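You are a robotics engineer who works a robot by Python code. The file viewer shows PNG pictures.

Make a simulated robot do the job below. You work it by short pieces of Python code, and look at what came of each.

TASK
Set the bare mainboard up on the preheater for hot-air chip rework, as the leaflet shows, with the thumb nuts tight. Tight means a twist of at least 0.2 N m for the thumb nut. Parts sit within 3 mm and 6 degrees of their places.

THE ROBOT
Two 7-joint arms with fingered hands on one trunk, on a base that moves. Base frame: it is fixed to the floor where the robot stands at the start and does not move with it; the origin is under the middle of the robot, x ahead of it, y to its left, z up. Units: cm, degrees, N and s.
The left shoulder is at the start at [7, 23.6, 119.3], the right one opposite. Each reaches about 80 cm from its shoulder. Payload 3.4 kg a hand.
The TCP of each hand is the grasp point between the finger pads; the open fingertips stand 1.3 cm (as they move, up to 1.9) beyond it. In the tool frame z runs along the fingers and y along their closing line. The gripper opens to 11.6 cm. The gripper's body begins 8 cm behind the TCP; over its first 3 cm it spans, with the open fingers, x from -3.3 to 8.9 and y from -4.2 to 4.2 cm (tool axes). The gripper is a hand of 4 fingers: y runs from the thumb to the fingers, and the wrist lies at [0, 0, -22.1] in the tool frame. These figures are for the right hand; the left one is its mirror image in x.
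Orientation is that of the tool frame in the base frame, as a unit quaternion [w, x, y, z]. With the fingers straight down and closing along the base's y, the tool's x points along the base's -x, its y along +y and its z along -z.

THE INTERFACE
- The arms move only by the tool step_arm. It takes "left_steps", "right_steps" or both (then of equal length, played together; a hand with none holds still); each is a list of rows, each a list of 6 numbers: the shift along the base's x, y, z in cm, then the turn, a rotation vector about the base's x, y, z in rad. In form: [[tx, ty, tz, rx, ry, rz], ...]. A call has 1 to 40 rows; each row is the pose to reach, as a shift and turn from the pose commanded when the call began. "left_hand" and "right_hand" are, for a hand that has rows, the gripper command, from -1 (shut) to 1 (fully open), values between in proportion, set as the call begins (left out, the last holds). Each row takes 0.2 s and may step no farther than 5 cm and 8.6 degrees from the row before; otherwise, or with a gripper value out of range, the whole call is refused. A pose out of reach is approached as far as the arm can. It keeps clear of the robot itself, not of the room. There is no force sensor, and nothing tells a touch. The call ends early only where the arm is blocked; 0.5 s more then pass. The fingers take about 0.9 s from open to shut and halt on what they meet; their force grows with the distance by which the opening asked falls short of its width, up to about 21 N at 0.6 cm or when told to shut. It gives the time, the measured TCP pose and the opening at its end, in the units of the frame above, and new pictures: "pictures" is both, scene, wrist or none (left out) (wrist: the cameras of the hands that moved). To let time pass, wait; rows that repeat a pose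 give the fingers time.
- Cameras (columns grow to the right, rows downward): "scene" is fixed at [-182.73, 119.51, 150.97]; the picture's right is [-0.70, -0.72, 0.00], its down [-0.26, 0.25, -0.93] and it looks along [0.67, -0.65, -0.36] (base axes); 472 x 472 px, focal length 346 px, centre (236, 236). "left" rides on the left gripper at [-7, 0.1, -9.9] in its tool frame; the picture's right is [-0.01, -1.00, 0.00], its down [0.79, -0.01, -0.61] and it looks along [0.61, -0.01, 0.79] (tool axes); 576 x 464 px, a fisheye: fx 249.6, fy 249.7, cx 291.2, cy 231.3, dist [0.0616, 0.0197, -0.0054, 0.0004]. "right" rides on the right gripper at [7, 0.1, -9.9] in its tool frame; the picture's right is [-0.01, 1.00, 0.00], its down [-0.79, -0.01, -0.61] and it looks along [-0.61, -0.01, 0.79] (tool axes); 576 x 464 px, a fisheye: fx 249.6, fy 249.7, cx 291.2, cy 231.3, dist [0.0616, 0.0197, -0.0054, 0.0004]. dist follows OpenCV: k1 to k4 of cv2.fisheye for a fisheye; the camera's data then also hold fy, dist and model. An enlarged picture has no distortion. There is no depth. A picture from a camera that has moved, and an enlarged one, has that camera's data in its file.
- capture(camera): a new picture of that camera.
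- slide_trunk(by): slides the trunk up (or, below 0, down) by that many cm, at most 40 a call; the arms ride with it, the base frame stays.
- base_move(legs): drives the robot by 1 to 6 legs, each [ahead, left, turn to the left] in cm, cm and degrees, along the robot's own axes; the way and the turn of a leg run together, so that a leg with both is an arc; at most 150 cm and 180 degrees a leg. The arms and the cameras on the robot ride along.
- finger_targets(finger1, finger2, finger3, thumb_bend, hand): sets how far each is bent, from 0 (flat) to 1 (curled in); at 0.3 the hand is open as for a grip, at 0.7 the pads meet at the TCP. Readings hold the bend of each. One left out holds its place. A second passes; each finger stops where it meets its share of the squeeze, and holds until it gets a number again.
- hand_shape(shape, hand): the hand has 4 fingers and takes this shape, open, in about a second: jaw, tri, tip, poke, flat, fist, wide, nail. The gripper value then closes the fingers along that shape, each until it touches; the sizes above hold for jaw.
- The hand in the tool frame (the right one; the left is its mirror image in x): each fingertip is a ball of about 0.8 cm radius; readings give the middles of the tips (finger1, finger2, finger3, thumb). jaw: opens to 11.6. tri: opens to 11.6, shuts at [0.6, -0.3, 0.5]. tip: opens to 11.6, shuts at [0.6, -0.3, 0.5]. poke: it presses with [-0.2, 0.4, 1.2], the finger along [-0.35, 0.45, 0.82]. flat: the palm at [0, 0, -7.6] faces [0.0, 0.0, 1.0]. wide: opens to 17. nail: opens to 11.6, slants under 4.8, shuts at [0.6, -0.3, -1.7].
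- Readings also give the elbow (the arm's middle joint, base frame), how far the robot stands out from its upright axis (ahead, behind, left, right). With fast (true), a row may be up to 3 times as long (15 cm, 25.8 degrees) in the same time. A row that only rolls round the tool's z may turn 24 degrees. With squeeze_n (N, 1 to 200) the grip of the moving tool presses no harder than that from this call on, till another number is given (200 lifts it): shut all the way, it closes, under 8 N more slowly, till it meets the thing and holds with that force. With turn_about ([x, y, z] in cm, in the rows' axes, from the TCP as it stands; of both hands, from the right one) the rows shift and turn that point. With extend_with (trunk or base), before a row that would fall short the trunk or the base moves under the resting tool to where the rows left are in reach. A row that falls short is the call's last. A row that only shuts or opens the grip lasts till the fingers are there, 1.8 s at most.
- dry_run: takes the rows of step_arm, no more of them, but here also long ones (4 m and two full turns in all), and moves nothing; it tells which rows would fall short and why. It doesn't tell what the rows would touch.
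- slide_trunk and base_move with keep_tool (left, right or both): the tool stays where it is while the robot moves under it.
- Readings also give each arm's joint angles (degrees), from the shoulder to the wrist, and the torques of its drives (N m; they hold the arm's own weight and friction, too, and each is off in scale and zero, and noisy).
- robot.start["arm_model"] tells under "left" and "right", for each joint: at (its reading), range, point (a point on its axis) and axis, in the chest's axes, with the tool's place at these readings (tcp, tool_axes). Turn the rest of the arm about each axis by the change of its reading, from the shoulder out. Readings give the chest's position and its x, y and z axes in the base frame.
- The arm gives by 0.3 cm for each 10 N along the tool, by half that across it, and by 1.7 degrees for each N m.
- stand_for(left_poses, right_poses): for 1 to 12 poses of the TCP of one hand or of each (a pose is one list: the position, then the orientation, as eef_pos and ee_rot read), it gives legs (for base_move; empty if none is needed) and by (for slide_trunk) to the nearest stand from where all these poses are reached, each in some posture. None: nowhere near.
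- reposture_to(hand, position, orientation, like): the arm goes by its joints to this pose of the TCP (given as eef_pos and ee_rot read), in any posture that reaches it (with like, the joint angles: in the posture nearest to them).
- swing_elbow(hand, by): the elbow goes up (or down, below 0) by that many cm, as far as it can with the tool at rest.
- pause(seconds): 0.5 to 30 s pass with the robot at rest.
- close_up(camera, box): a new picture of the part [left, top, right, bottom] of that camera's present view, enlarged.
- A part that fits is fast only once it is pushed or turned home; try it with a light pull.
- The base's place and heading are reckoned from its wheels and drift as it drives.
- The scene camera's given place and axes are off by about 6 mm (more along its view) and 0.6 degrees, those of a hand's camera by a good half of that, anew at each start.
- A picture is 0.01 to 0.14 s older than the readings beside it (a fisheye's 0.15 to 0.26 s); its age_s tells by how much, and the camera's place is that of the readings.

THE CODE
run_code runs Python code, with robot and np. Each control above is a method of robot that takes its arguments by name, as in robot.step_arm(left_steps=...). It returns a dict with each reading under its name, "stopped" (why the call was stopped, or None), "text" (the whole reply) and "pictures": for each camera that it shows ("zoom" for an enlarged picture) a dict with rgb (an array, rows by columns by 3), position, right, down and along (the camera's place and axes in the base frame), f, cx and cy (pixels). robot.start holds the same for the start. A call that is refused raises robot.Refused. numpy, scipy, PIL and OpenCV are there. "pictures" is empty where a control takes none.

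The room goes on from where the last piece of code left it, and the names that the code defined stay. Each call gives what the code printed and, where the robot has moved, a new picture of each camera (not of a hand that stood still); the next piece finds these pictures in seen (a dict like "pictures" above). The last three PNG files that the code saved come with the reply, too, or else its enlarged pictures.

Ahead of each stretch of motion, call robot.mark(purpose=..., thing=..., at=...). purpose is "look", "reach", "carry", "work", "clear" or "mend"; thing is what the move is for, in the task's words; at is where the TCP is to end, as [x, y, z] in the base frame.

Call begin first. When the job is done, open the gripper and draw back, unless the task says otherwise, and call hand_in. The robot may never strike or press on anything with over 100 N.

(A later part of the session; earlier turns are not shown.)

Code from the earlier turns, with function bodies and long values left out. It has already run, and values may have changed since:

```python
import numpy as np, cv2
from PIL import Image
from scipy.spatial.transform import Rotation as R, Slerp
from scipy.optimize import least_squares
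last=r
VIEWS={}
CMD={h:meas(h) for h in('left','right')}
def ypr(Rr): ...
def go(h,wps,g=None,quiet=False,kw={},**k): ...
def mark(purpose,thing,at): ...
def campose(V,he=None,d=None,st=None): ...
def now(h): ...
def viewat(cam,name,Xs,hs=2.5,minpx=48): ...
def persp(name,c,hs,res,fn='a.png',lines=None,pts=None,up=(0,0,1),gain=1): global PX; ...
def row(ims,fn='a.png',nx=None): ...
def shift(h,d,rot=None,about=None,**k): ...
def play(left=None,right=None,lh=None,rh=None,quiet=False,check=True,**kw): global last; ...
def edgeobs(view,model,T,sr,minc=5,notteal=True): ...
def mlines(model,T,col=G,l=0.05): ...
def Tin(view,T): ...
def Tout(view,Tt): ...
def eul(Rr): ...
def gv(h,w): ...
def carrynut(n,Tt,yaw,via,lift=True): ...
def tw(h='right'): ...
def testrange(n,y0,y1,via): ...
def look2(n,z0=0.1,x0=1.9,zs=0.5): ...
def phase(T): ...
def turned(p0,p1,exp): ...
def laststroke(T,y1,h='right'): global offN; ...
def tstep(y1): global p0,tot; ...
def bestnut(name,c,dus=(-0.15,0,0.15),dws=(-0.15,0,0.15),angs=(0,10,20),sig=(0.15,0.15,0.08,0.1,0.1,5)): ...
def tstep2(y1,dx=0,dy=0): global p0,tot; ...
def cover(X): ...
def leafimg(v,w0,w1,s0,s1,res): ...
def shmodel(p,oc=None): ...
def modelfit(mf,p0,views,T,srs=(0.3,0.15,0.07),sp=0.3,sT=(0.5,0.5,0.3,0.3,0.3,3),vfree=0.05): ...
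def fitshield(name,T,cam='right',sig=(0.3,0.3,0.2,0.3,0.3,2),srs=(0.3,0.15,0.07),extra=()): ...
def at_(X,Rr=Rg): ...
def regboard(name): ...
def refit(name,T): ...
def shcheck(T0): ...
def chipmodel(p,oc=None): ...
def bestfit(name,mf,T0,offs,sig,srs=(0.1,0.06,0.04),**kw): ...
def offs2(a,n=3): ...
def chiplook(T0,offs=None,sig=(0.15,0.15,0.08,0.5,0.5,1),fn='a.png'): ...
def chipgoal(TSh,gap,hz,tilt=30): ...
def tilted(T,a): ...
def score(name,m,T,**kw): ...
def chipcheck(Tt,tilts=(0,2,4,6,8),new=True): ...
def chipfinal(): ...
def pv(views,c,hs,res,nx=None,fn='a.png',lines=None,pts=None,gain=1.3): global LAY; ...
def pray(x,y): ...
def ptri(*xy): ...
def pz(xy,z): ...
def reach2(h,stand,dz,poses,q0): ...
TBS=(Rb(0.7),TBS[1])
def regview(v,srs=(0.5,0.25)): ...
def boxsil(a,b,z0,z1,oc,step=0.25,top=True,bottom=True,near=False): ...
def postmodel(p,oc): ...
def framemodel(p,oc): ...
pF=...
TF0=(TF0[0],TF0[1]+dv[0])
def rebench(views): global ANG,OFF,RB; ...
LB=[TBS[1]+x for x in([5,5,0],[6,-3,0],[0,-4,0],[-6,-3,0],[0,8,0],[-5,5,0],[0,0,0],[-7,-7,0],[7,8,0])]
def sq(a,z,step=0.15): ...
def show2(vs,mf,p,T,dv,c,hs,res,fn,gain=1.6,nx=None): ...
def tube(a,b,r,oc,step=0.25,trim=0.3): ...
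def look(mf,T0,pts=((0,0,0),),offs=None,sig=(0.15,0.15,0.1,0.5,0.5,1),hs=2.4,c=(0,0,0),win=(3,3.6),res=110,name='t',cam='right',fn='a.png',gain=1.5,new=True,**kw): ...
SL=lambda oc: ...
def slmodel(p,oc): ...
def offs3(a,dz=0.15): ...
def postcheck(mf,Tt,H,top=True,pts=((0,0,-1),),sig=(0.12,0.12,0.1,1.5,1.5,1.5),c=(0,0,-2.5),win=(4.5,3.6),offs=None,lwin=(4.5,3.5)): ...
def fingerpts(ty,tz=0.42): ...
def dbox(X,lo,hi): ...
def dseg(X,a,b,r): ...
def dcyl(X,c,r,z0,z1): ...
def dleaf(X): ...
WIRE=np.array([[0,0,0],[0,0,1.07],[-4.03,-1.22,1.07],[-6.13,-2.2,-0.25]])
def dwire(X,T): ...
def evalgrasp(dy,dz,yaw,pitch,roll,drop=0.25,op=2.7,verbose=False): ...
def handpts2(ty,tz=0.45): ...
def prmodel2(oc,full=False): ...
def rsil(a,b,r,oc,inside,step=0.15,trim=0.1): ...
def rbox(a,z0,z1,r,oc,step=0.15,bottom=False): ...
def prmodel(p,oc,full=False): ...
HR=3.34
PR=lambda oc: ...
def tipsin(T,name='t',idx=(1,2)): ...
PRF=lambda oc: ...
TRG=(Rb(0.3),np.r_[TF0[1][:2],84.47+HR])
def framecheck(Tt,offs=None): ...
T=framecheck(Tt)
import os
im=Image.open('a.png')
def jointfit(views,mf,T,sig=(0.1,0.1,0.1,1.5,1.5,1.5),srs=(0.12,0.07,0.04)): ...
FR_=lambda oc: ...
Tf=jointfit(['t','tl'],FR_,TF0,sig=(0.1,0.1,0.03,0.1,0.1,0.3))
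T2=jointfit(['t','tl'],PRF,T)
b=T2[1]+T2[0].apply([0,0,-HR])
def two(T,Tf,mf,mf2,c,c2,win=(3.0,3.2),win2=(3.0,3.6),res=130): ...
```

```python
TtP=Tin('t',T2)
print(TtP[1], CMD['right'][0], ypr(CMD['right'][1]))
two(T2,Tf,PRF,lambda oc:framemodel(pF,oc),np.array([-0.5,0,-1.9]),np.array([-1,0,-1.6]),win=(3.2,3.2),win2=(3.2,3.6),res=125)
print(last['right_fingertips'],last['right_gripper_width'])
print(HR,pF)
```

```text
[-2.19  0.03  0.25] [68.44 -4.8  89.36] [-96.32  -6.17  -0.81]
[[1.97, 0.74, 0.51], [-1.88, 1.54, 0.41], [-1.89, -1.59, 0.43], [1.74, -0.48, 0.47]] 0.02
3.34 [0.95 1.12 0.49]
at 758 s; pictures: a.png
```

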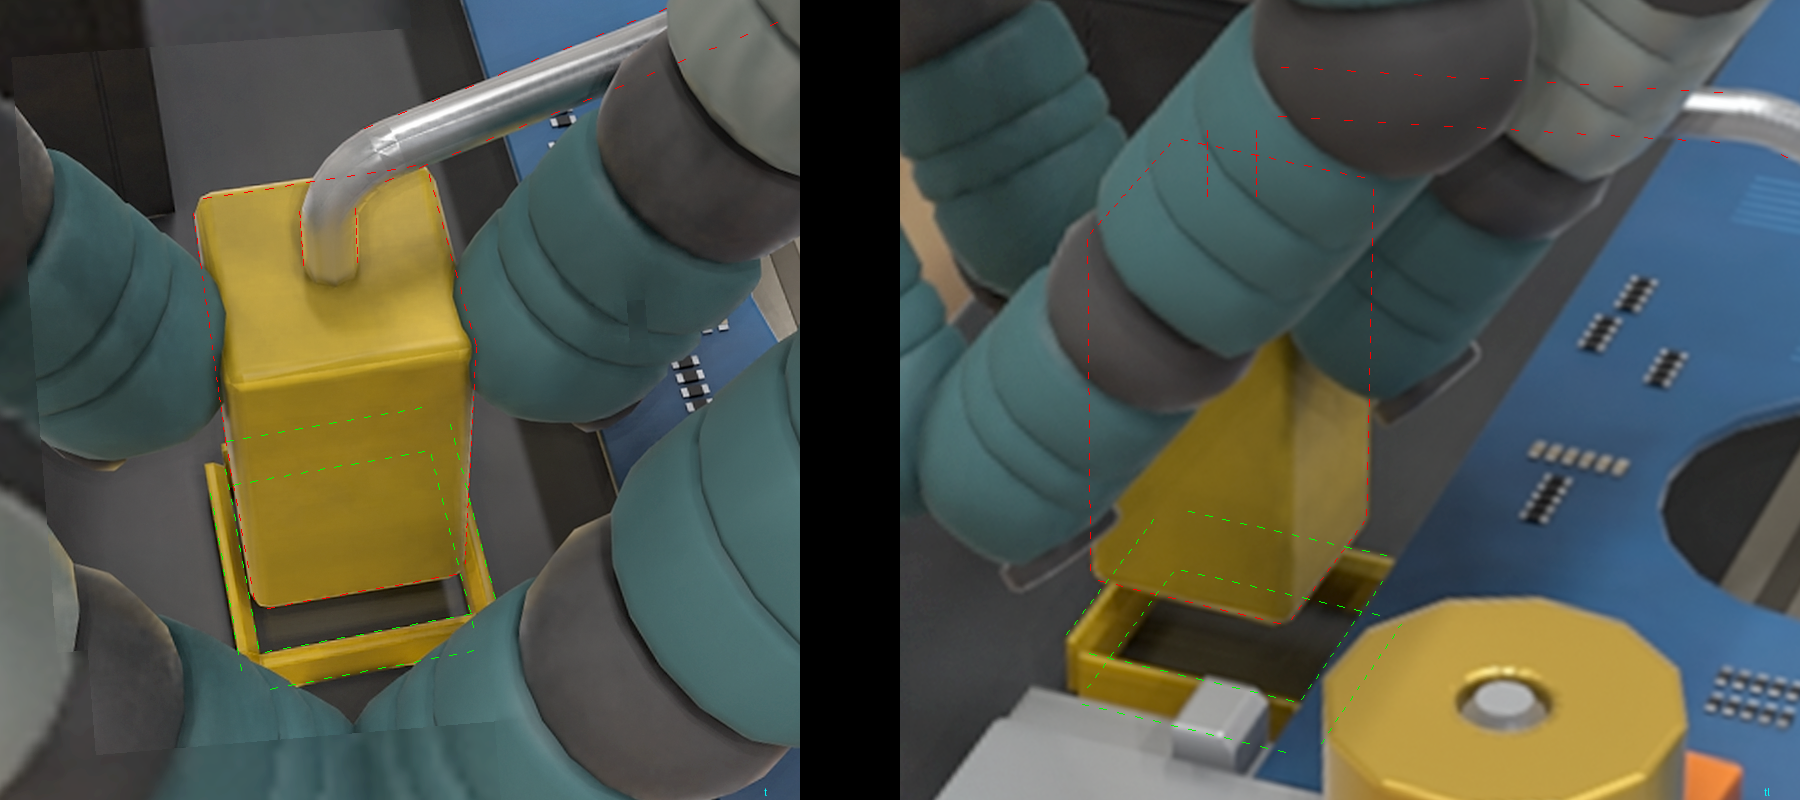

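```python
mark('carry','probe',CMD['right'][0]+[0,0,-0.68])
go('right',[shift('right',[-0.02,-0.05,-0.68])],v=0.5)
def probelook(Tt):
    T0=Tout(now('right'),Tt)
    viewat('right','t',[T0[1]+T0[0].apply(p) for p in[(0,0,-1),(0,0,-3),(-3,-1,1),(-5,-2,0)]]+[TBS[1]+x for x in([5,5,0],[6,-3,0],[0,-4,0],[0,8,0],[0,0,0],[7,8,0],[6,-8,0],[-4,6,0])],hs=2.2,minpx=30); regview('t')
    viewat('left','tl',[T0[1]-[0,0,1.5],T0[1]+[-4,-1,0]]+LB[:6],hs=3,minpx=30); regview('tl')
    T=jointfit(['t','tl'],PRF,Tout('t',Tt)); print('bottom rel',T[1]+T[0].apply([0,0,-HR])-np.r_[Tf[1][:2],84.49],eul(T[0])); tipsin(T)
    two(T,Tf,PRF,lambda oc:framemodel(pF,oc),np.array([-0.5,0,-1.7]),np.array([-1,0,-1.4]),win=(3.2,3.2),win2=(3.2,3.6),res=125); return T
T2=probelook(TtP)
```

```text
t=760.0 right: p=[68.39 -5.1  88.66] ypr=[-96.35  -6.26  -0.89] dcmd=[-0.04 -0.25 -0.02] drot=[ 0.1   0.07 -0.02] w=0.0 q=[57.1, 53.6, -89.4, 108.7, -119.5, 66.3, -67.7] tq=[9.92, 3.22, 5.5, 1.94, 0.09, -0.3, -0.13] stop=None
objfit 13/13 rms 0.008
t offset [-0.09 -0.07 -0.01] [ 0.86  0.17 -0.29]
objfit 23/23 rms 0.013
tl offset [ 0.06 -0.02  0.04] [ 0.68  0.03 -0.03]
joint [ 0.01  0.04  0.08  1.85 -0.23 -0.42] [(48, 76), (25, 53)]
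bottom rel [-0.02  0.21  0.39] [-0.51 -0.31  3.73]
tips in part frame [[1.15, 0.16, -0.07], [-1.31, 0.37, -0.19]]
at 760 s; pictures: scene, right, a.png
```

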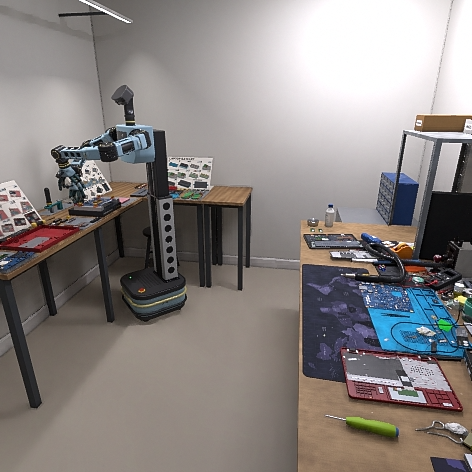

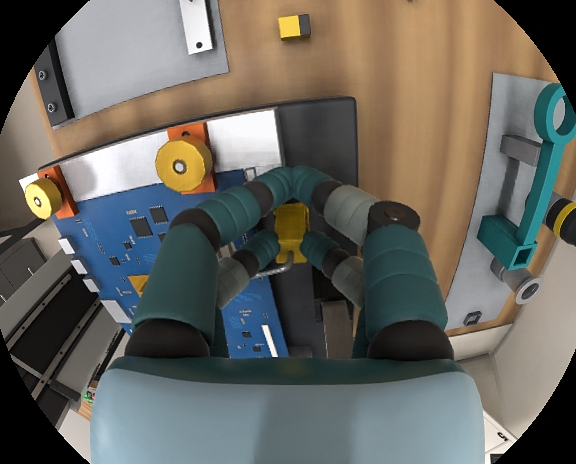

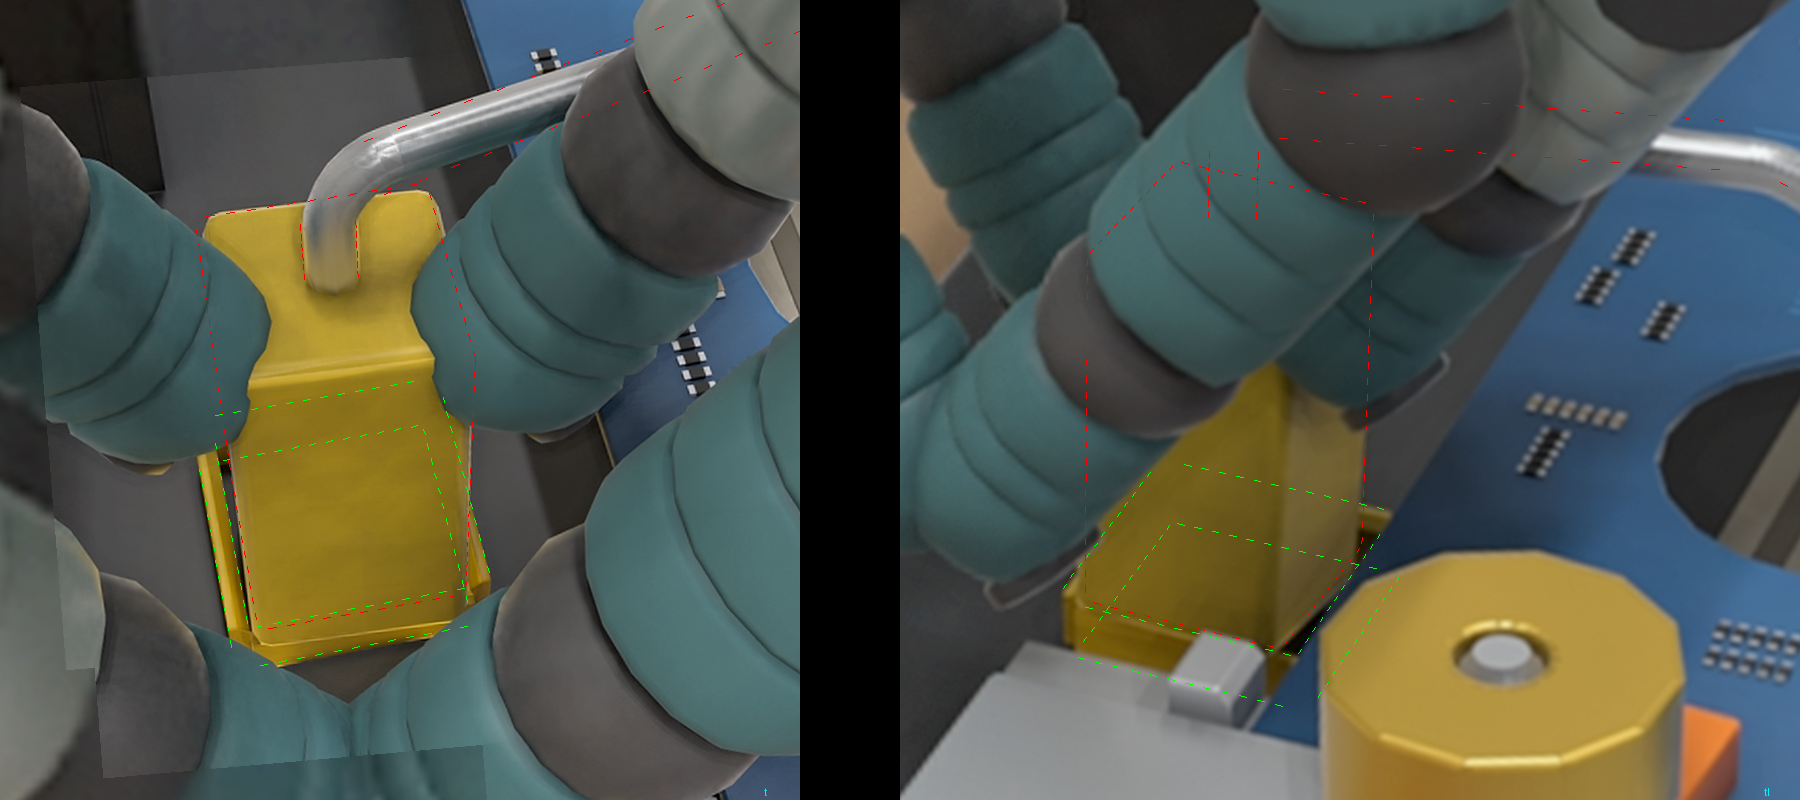

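```python
print(last['right_fingertips'],last['right_bend'])
best=[]
for a in(4,7,10):
  for dz in(-0.15,0,0.1):
    for dw in(-0.1,0.05):
        Ta=(R.from_euler('x',a,degrees=True)*R.from_euler('z',0,degrees=True),np.array([68.24,-6.97+dw,88.2+dz]))
        import io,contextlib
        with contextlib.redirect_stdout(io.StringIO()): T=jointfit(['t','tl'],PRF,Ta,sig=(0.15,0.15,0.15,3,3,3))
        sc=[score(v,PRF(T[0].inv().apply(campose(VIEWS[v])[0]-T[1])),T) for v in('t','tl')]; best.append((sum(sc),sc,T))
best.sort(key=lambda x:-x[0])
for s,sc,T in best[:6]: print(sc,T[1],eul(T[0]),T[1]+T[0].apply([0,0,-HR])-np.r_[Tf[1][:2],84.49])
T2=best[0][2]; tipsin(T2)
two(T2,Tf,PRF,lambda oc:framemodel(pF,oc),np.array([-0.5,0,-1.7]),np.array([-1,0,-1.4]),win=(3.2,3.2),win2=(3.2,3.6),res=125)
```

```text
[[1.9, 0.56, 0.51], [-1.87, 1.16, 0.24], [-1.92, -1.31, 0.4], [1.85, -0.3, 0.46]] [0.71, 0.67, 0.67, 0.7]
[np.int64(51), np.int64(40)] [68.18 -6.99 88.12] [-1.84 -0.71  8.49] [0.   0.4  0.33]
[np.int64(50), np.int64(40)] [68.18 -6.99 88.12] [-1.84 -0.69  8.58] [-0.    0.4   0.33]
[np.int64(51), np.int64(39)] [68.18 -6.99 88.11] [-1.74 -0.71  8.67] [0.   0.4  0.32]
[np.int64(50), np.int64(39)] [68.18 -6.99 88.12] [-1.84 -0.7   8.57] [-0.    0.4   0.32]
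[np.int64(50), np.int64(39)] [68.18 -6.99 88.11] [-1.79 -0.71  8.67] [-0.    0.4   0.32]
[np.int64(48), np.int64(40)] [68.18 -6.99 88.12] [-1.8  -0.73  8.48] [0.   0.39 0.33]
tips in part frame [[1.16, 0.28, -0.02], [-1.31, 0.42, -0.13]]
at 760 s; pictures: a.png
```

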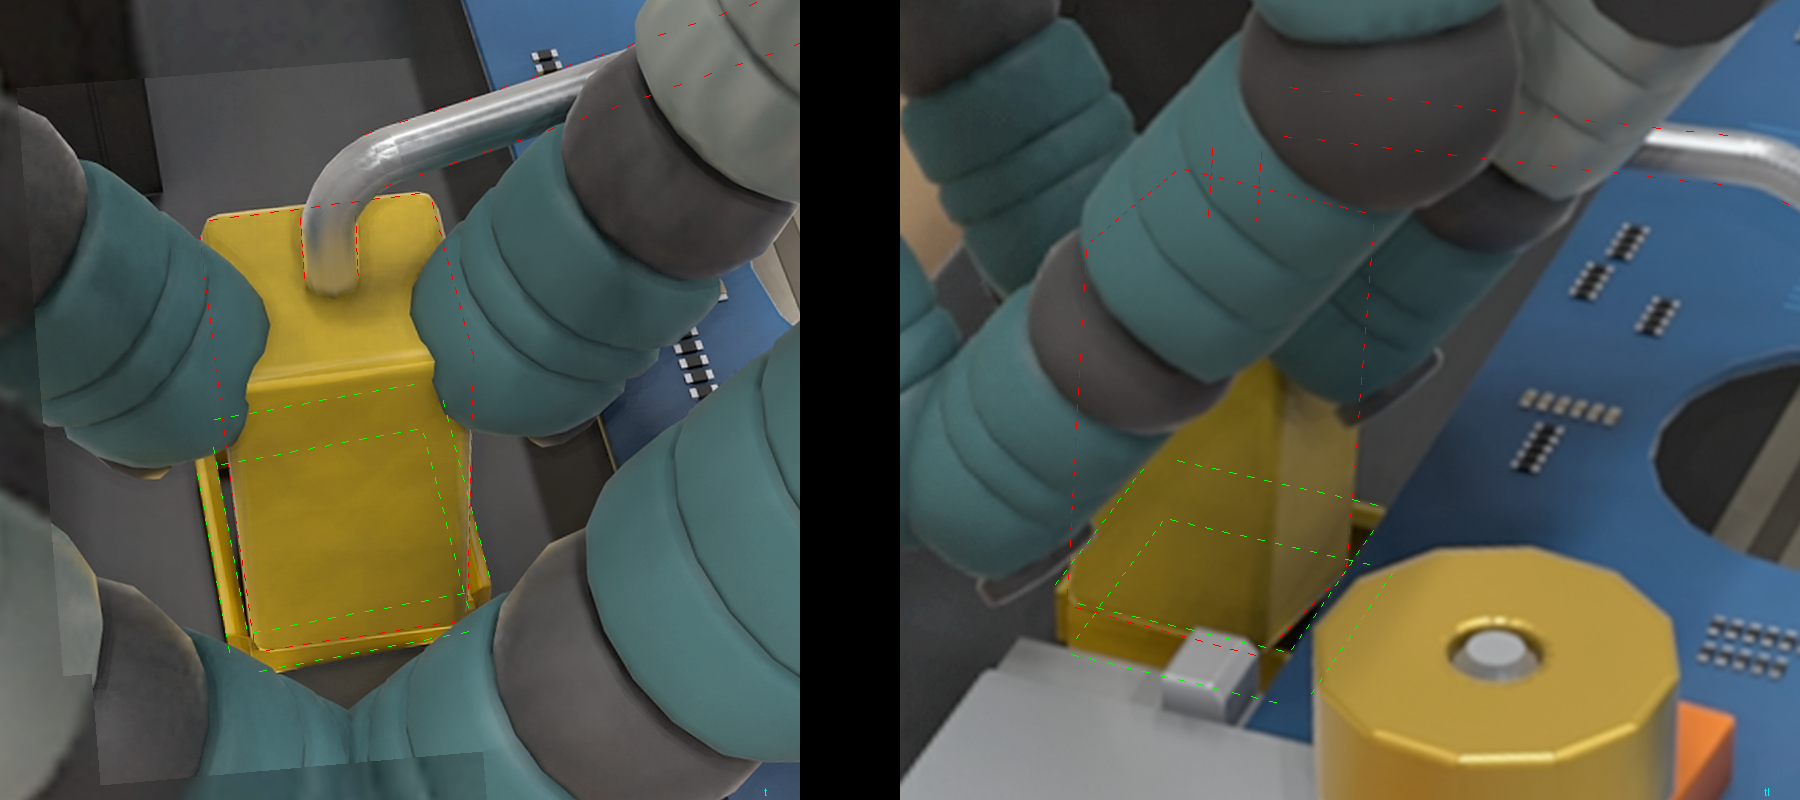

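```python
TtP=Tin('t',T2)
tg=shift('right',[0.02,-0.41,0.05],rot=[0,0,1.5],about=T2[1])
mark('mend','probe',tg[0])
go('right',[tg],v=0.4)
print(last['right_fingertips'])
def probelook(Tt,rolls=(-4,0,3)):
    T0=Tout(now('right'),Tt)
    viewat('right','t',[T0[1]+T0[0].apply(p) for p in[(0,0,-1),(0,0,-3),(-3,-1,1),(-5,-2,0)]]+[TBS[1]+x for x in([5,5,0],[6,-3,0],[0,-4,0],[0,8,0],[0,0,0],[7,8,0],[6,-8,0],[-4,6,0])],hs=2.2,minpx=30); regview('t')
    viewat('left','tl',[T0[1]-[0,0,1.5],T0[1]+[-4,-1,0]]+LB[:6],hs=3,minpx=30); regview('tl')
    T0=Tout('t',Tt); best=[]
    for a in rolls:
        for dz in(-0.15,0.05):
            for dw in(-0.08,0.08):
                with contextlib.redirect_stdout(io.StringIO()): T=jointfit(['t','tl'],PRF,(R.from_euler('x',a,degrees=True)*T0[0],T0[1]+[0,dw,dz]),sig=(0.15,0.15,0.15,3,3,3))
                sc=[score(v,PRF(T[0].inv().apply(campose(VIEWS[v])[0]-T[1])),T) for v in('t','tl')]; best.append((sum(sc),sc,T))
    best.sort(key=lambda x:-x[0]); T=best[0][2]
    for s,sc,Tk in best[:3]: print(s,'top',Tk[1],eul(Tk[0]),'bottom rel',Tk[1]+Tk[0].apply([0,0,-HR])-np.r_[Tf[1][:2],84.49])
    tipsin(T); two(T,Tf,PRF,lambda oc:framemodel(pF,oc),np.array([-0.5,0,-1.7]),np.array([-1,0,-1.4]),win=(3.2,3.2),win2=(3.2,3.6),res=125); return T
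T2=probelook(TtP)
```

```text
t=760.9 right: p=[68.33 -5.33 88.59] ypr=[-94.91  -6.22  -0.91] dcmd=[-0.05 -0.08 -0.14] drot=[ 0.05  0.1  -0.08] w=0.0 q=[57.1, 54.4, -89.6, 109.3, -119.3, 65.9, -69.2] tq=[9.76, 3.03, 5.59, 1.68, 0.09, -0.33, -0.14] stop=None
[[1.9, 0.56, 0.51], [-1.84, 1.17, 0.42], [-1.92, -1.31, 0.4], [1.85, -0.3, 0.46]]
objfit 15/15 rms 0.007
t offset [ 0.03 -0.26  0.12] [ 1.23  0.08 -0.22]
objfit 22/22 rms 0.013
tl offset [ 0.06 -0.02  0.04] [ 0.68  0.02 -0.01]
105 top [68.18 -7.23 88.13] [-0.79 -0.82  8.61] bottom rel [-0.01  0.16  0.34]
104 top [68.18 -7.22 88.13] [-0.71 -0.84  8.36] bottom rel [-0.    0.15  0.34]
103 top [68.18 -7.23 88.13] [-0.73 -0.84  8.51] bottom rel [-0.    0.16  0.33]
tips in part frame [[1.18, 0.3, -0.22], [-1.3, 0.41, -0.15]]
at 761 s; pictures: scene, right, a.png
```

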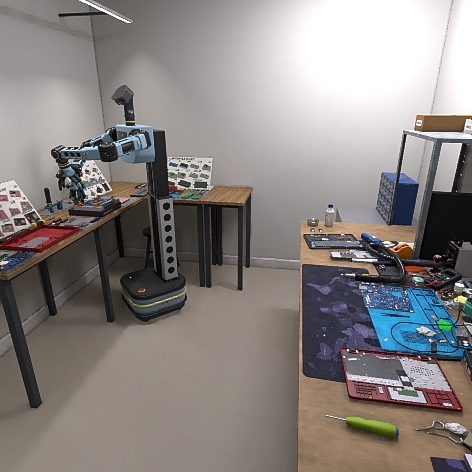

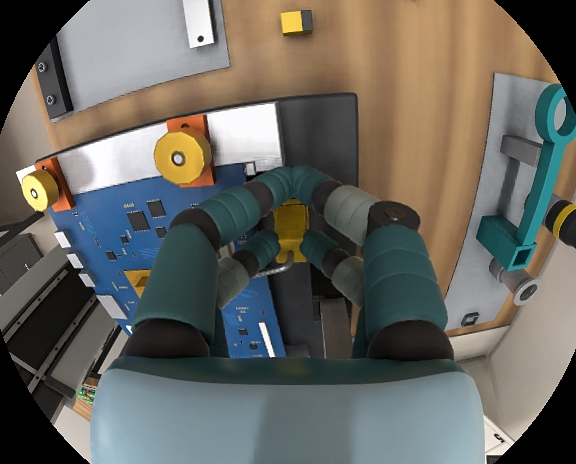

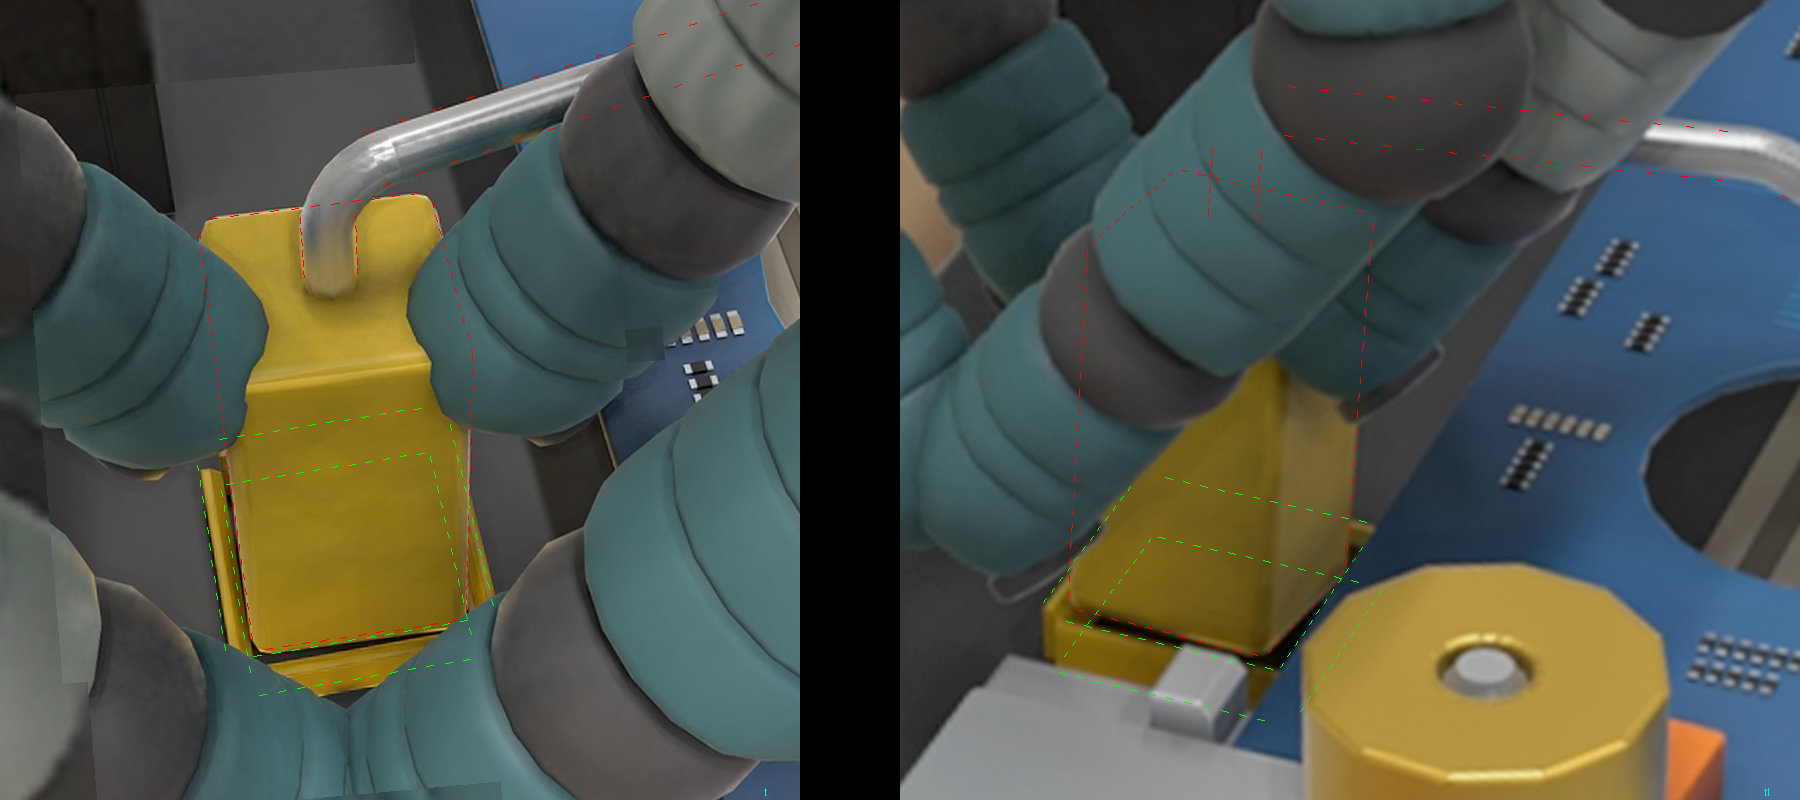

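```python
TtP=Tin('t',T2)
tg=shift('right',[0.03,-0.13,-0.14],rot=[-1.5,0,0.5],about=T2[1]+T2[0].apply([0,0,-HR]))
mark('carry','probe',tg[0])
go('right',[tg],v=0.4)
print(last['right_fingertips'])
T2=probelook(TtP,rolls=(-2,0))
```

```text
t=761.5 right: p=[68.47 -5.32 88.37] ypr=[-94.58  -4.89  -0.67] dcmd=[ 0.07 -0.04 -0.18] drot=[ 0.21 -0.04 -0.27] w=0.0 q=[57.5, 53.2, -89.8, 108.1, -118.7, 67.4, -69.9] tq=[10.98, 2.29, 5.39, 1.56, 0.01, -0.09, -0.2] stop=None
[[1.9, 0.56, 0.51], [-1.84, 1.17, 0.42], [-1.89, -1.19, 0.38], [1.85, -0.3, 0.46]]
objfit 14/15 rms 0.006
t offset [ 0.12 -0.18  0.08] [ 0.97 -0.03 -0.99]
objfit 22/22 rms 0.013
tl offset [0.06 0.03 0.03] [ 0.68  0.01 -0.03]
83 top [68.23 -7.47 87.87] [ 0.35 -1.21 10.37] bottom rel [0.06 0.02 0.09]
82 top [68.26 -7.37 88.  ] [ 0.49 -0.49  8.1 ] bottom rel [ 0.04 -0.01  0.2 ]
81 top [68.26 -7.36 88.02] [-0.19 -0.21  8.23] bottom rel [0.03 0.01 0.22]
tips in part frame [[1.2, 0.38, -0.09], [-1.15, 0.54, -0.01]]
at 762 s; pictures: scene, a.png
```

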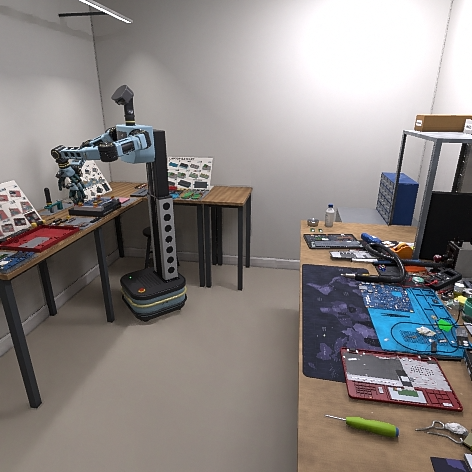

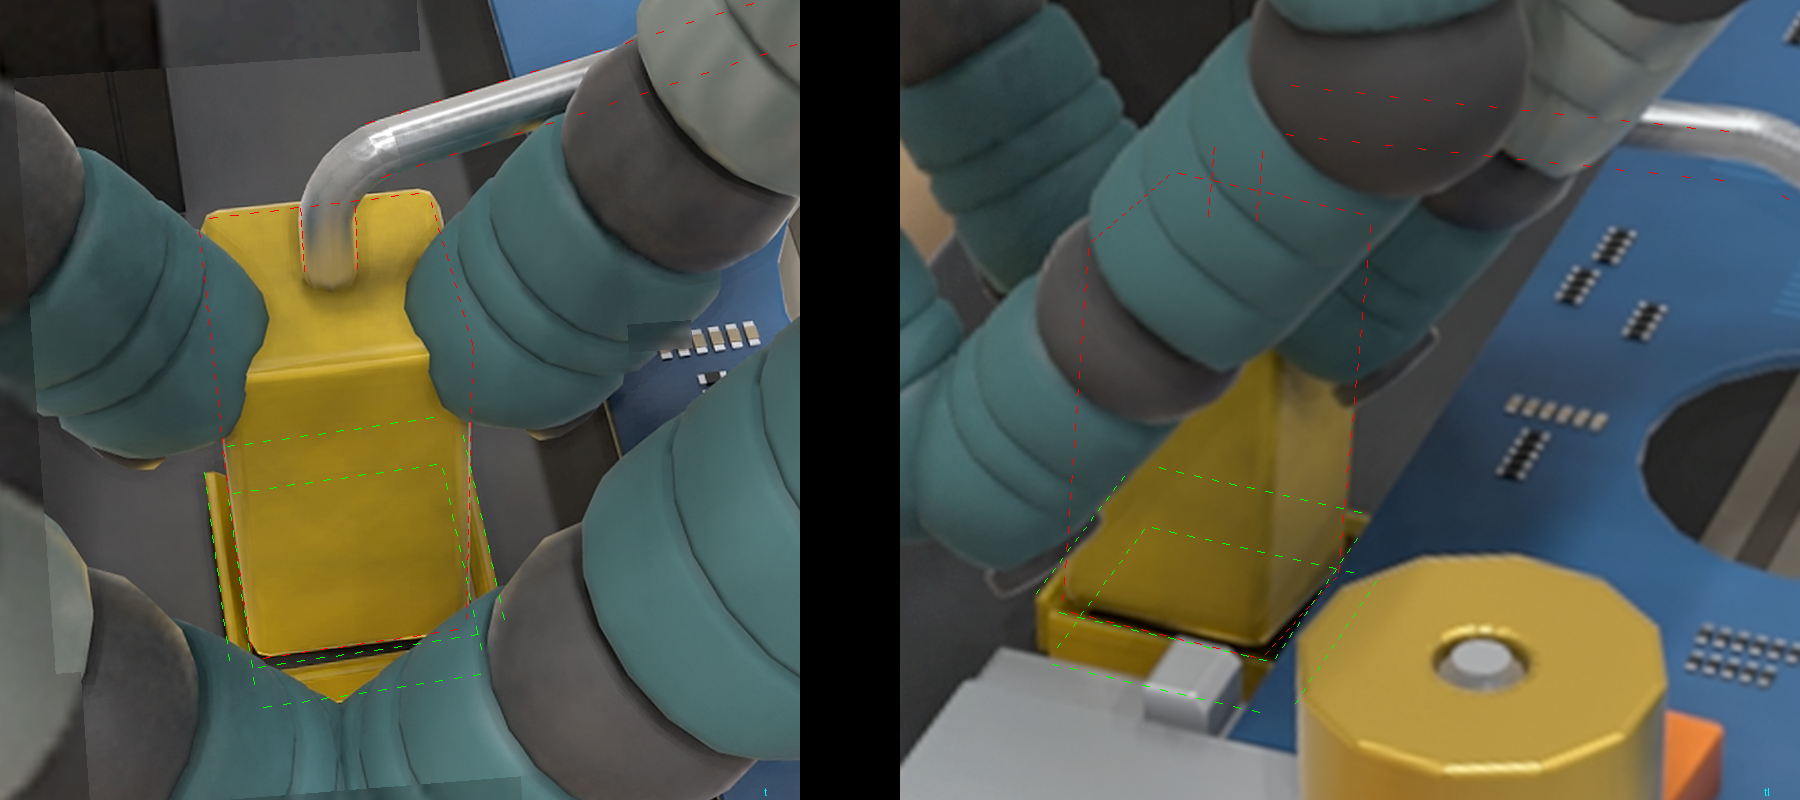

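```python
c=np.r_[Tf[1][:2],85.0]
viewat('left','tl2',[c,c+[0,1,0],c+[1,1,0],c+[-1,1,0]],hs=1.2,minpx=14); VIEWS['tl2']['d']=VIEWS['tl']['d']
viewat('right','t2',[c,c+[0,1,0],c+[1,1,0],c+[-1,1,0]],hs=1.2,minpx=14); VIEWS['t2']['d']=VIEWS['t']['d']
row([persp('t2',c+[0,0.3,0.2],(1.6,1.7),260,fn=None,gain=1.5),persp('tl2',c+[0,0.3,0.2],(1.6,1.7),260,fn=None,gain=1.5)])
```

```text
at 762 s; pictures: a.png
```

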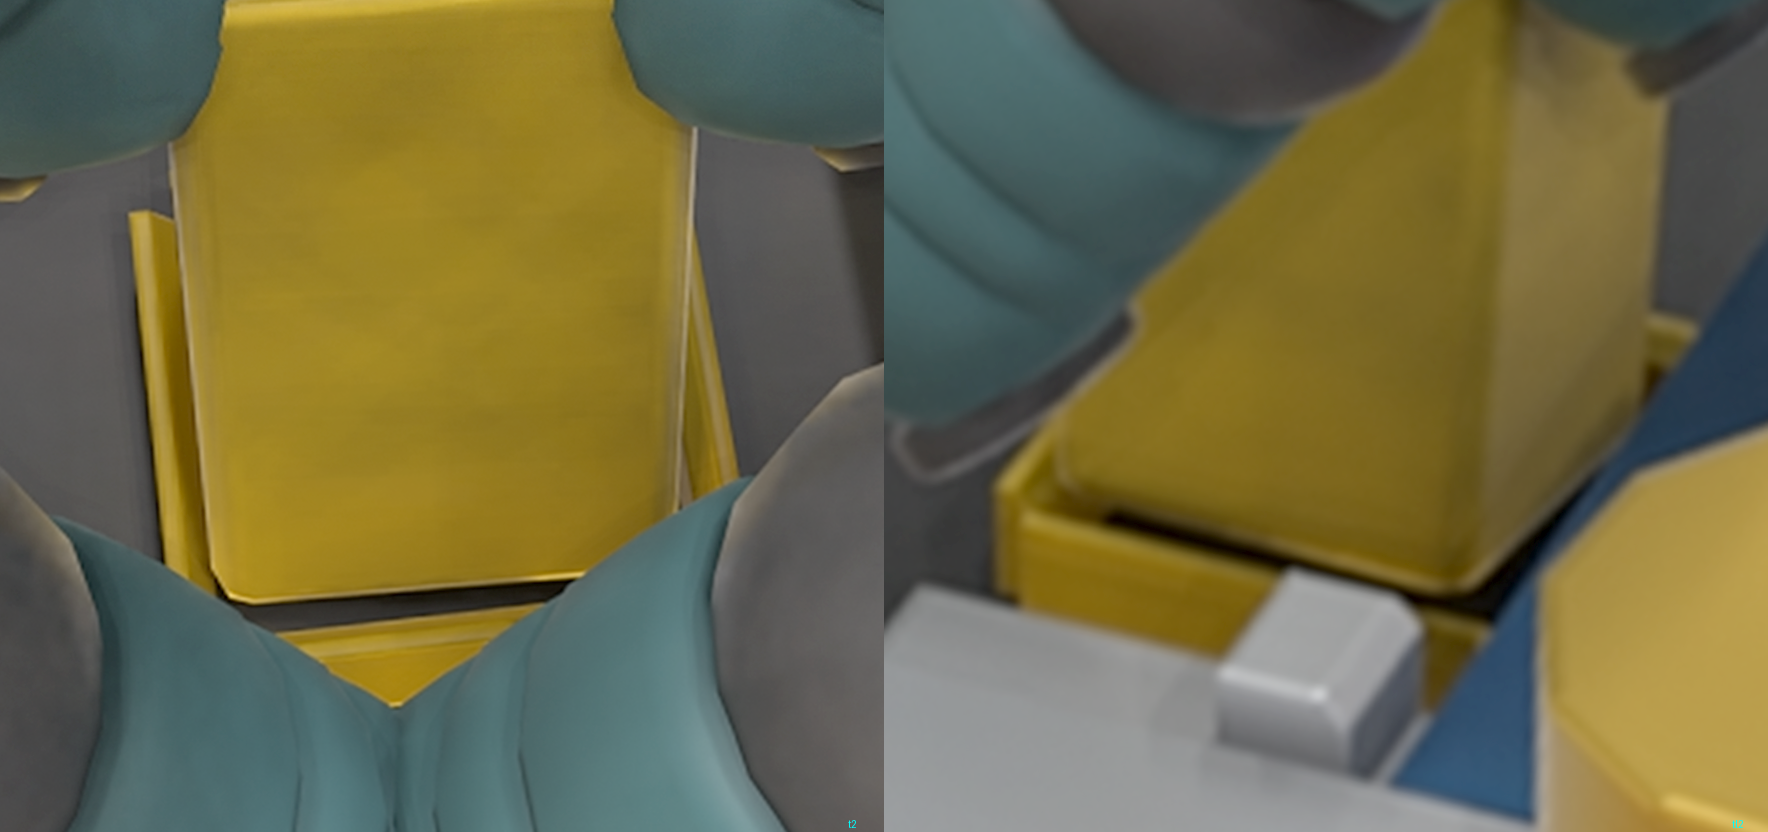

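```python
P0,R0=CMD['right']
mark('clear','probe',P0+[0,0,0.6])
play(right=[(P0,R0),(P0,R0),(P0+[0,0,0.1],R0),(P0+[0,0,0.3],R0),(P0+[0,0,0.5],R0),(P0+[0,0,0.6],R0)],rh=gv('right',2.5))
print(last['right_fingertips'])
TtP=Tin('t',(R.identity(),TRG[1]+[0,0.03,-0.6]))
T2=probelook(TtP,rolls=(0,5))
```

```text
t=763.7 right: p=[68.47 -5.53 89.02] ypr=[-94.42  -4.79  -0.61] dcmd=[ 0.07 -0.25 -0.13] drot=[ 0.11 -0.09 -0.12] w=2.55 q=[57.9, 53.8, -89.5, 109.1, -118.3, 68.1, -69.7] tq=[10.42, 2.26, 5.56, 1.45, 0.13, -0.16, -0.1] stop=None
[[1.92, 2.07, 0.52], [-1.96, 2.01, 0.58], [-1.91, -2.13, 0.43], [1.78, -2.04, 0.38]]
objfit 13/13 rms 0.005
t offset [-0.05 -0.09  0.09] [ 0.79  0.07 -0.14]
objfit 22/22 rms 0.013
tl offset [ 0.07 -0.02  0.04] [ 0.67  0.01 -0.01]
106 top [68.23 -7.15 87.83] [ 1.31 -0.31  7.25] bottom rel [0.   0.16 0.02]
101 top [68.21 -7.14 87.77] [ 0.99 -0.75  2.45] bottom rel [ 0.02 -0.11 -0.06]
101 top [68.24 -7.1  87.52] [2.08 0.09 3.02] bottom rel [-0.01 -0.03 -0.3 ]
tips in part frame [[2.06, -0.2, 0.33], [-2.05, 0.28, 0.5]]
at 764 s; pictures: scene, right, a.png
```

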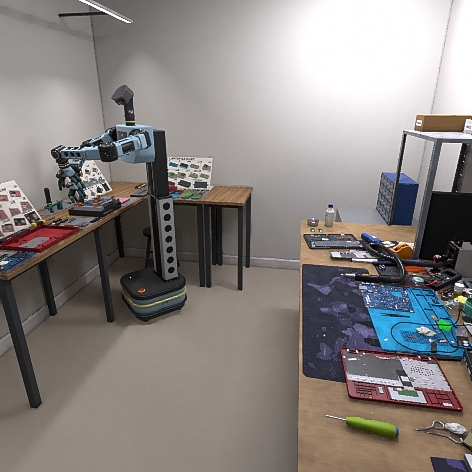

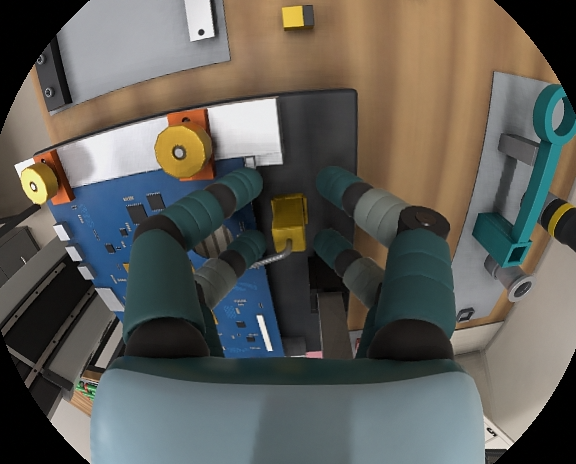

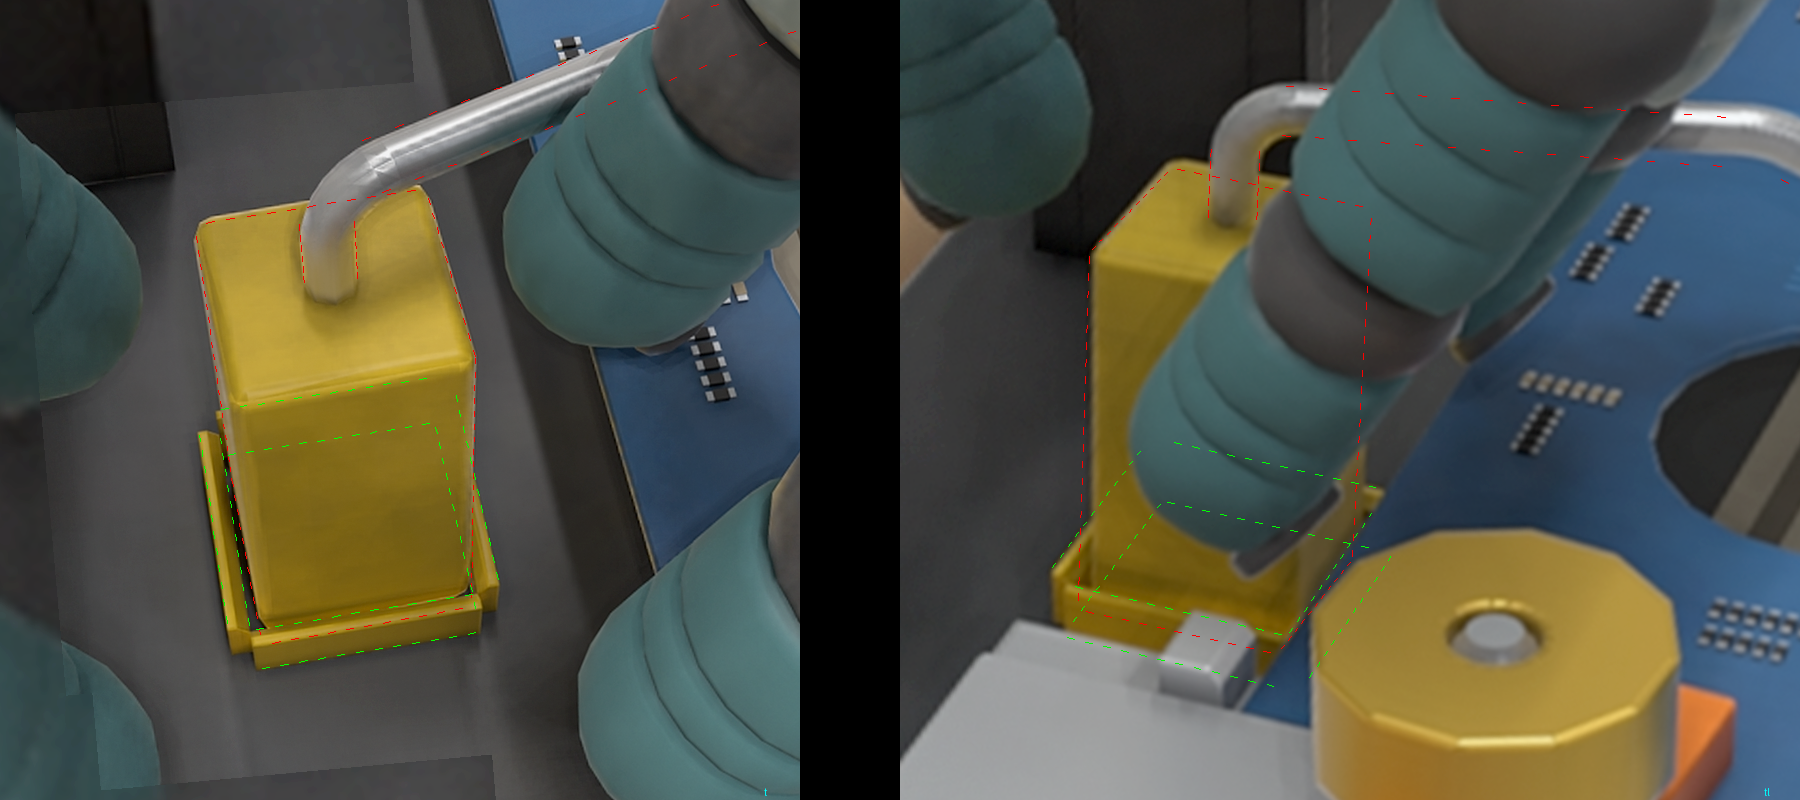

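```python
best=[]
for a in(0,1.5,3):
  for dz in(-0.08,0,0.1):
    for dw in(-0.15,-0.05):
        with contextlib.redirect_stdout(io.StringIO()): T=jointfit(['t','tl'],PRF,(R.from_euler('x',a,degrees=True),TRG[1]+[0,dw,dz]),sig=(0.1,0.1,0.1,1.5,1.5,2),srs=(0.08,0.05,0.03))
        sc=[score(v,PRF(T[0].inv().apply(campose(VIEWS[v])[0]-T[1])),T) for v in('t','tl')]; best.append((sum(sc),sc,T))
best.sort(key=lambda x:-x[0])
for s,sc,T in best[:6]: print(sc,T[1],eul(T[0]),T[1]+T[0].apply([0,0,-HR])-np.r_[Tf[1][:2],84.49])
T2=best[0][2]
two(T2,Tf,PRF,None,np.array([-0.5,0,-1.5]),np.array([-3,-1,-0.8]),win=(3.2,2.6),win2=(3.2,5),res=125)
```

```text
[np.int64(86), np.int64(64)] [68.23 -7.15 87.87] [ 1.97 -0.25  3.22] [ 0.   -0.07  0.04]
[np.int64(77), np.int64(72)] [68.23 -7.16 87.86] [ 1.83 -0.35  2.62] [ 0.01 -0.12  0.03]
[np.int64(85), np.int64(62)] [68.23 -7.15 87.87] [ 1.91 -0.25  3.32] [ 0.   -0.06  0.05]
[np.int64(75), np.int64(70)] [68.23 -7.15 87.86] [ 1.89 -0.34  2.74] [ 0.01 -0.1   0.04]
[np.int64(85), np.int64(59)] [68.23 -7.14 87.87] [ 1.94 -0.23  3.21] [ 0.   -0.06  0.04]
[np.int64(83), np.int64(54)] [68.23 -7.14 87.87] [ 1.8  -0.28  3.18] [ 0.   -0.07  0.04]
at 764 s; pictures: none, as the robot has not moved
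```

```python
print(WIRE)
c=np.array([65.5,-8,87.3])
viewat('left','tl2',[[68.2,-7,87],[68.2,-7,85],[62.1,-9.1,87.5],[64,-8.4,89],[66,-7.7,89],[62.5,-9,89]],hs=1.6,minpx=16); VIEWS['tl2']['d']=VIEWS['tl']['d']
oc=lambda v,TT:TT[0].inv().apply(campose(VIEWS[v])[0]-TT[1])
persp('tl2',c,(3.6,5.5),160,gain=1.3,lines=mlines(PRF(oc('tl2',T2)),T2,col=(255,0,0),l=0.03))
```

```text
[[ 0.    0.    0.  ]
 [ 0.    0.    1.07]
 [-4.03 -1.22  1.07]
 [-6.13 -2.2  -0.25]]
at 764 s; pictures: a.png
```

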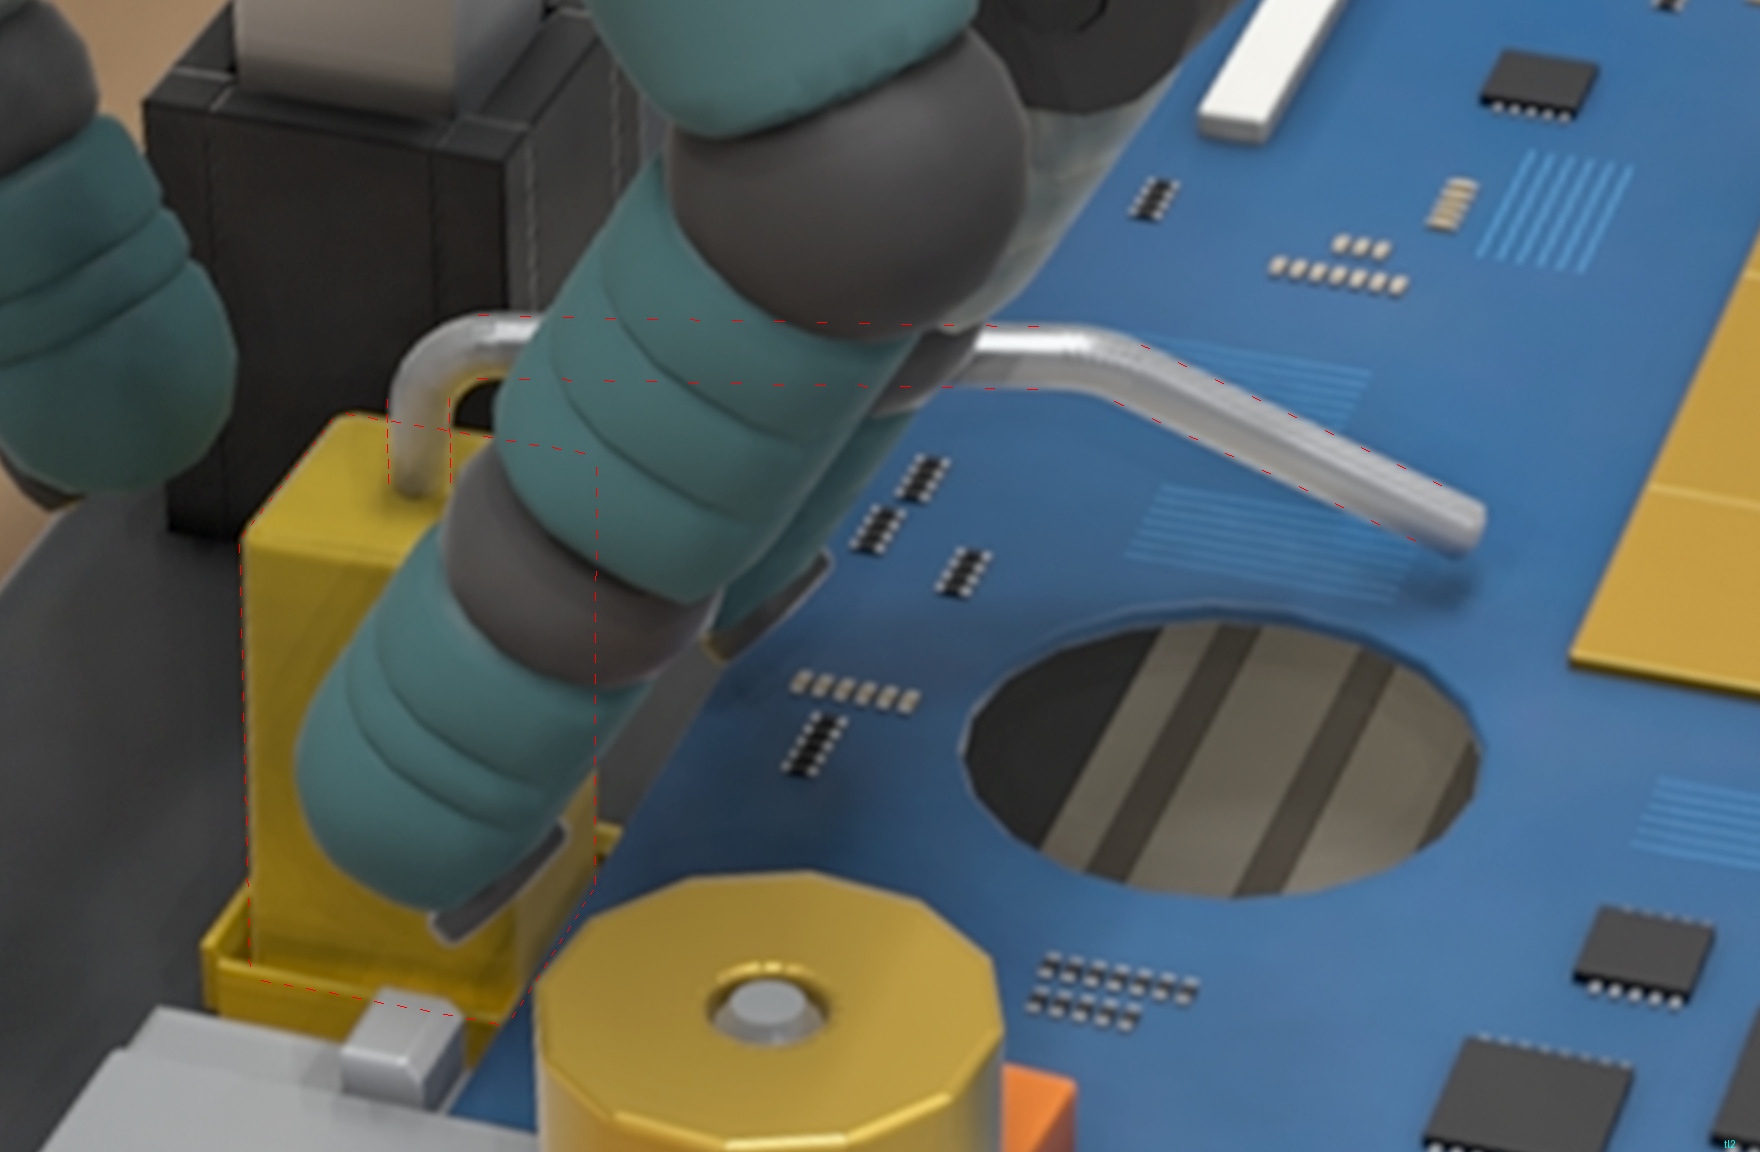

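```python
viewat('right','R30',[[88.3,w,z] for w in(-12,-8,-4,0) for z in(81,85)]+[[94.7,-8.7,z] for z in(84,88,92,96)]+[[92.3,-17.25,85],[92.3,-17.25,82],[82.3,-22.7,81]],hs=2.6,minpx=22); VIEWS['R30']['d']=VIEWS['t']['d'].copy()
for v in ['R24','R27','R28','R29','R30','L16','L17','L18','R22','R25','R26']: print(v,np.round(campose(VIEWS[v])[0],1),len(VIEWS[v]['tiles']))
pv(['R27','R28','R30','R24'],[88.3,-6,84.5],(7,10),45,nx=2)
```

```text
R24 [ 58.3 -19.7 100.3] 16
R27 [ 91.8 -14.1  99.4] 8
R28 [ 70.6  -3.5 109.9] 21
R29 [ 92.3 -18.9  97.7] 3
R30 [69.2  0.9 99.5] 12
L16 [ 52.9  29.1 112.4] 20
L17 [ 52.8  29.1 112.4] 13
L18 [ 53.   29.  112.5] 13
R22 [ 76.1 -35.   98.6] 14
R25 [ 69.9 -16.4 106.1] 13
R26 [ 69.9 -16.5 106.1] 13
at 764 s; pictures: a.png
```

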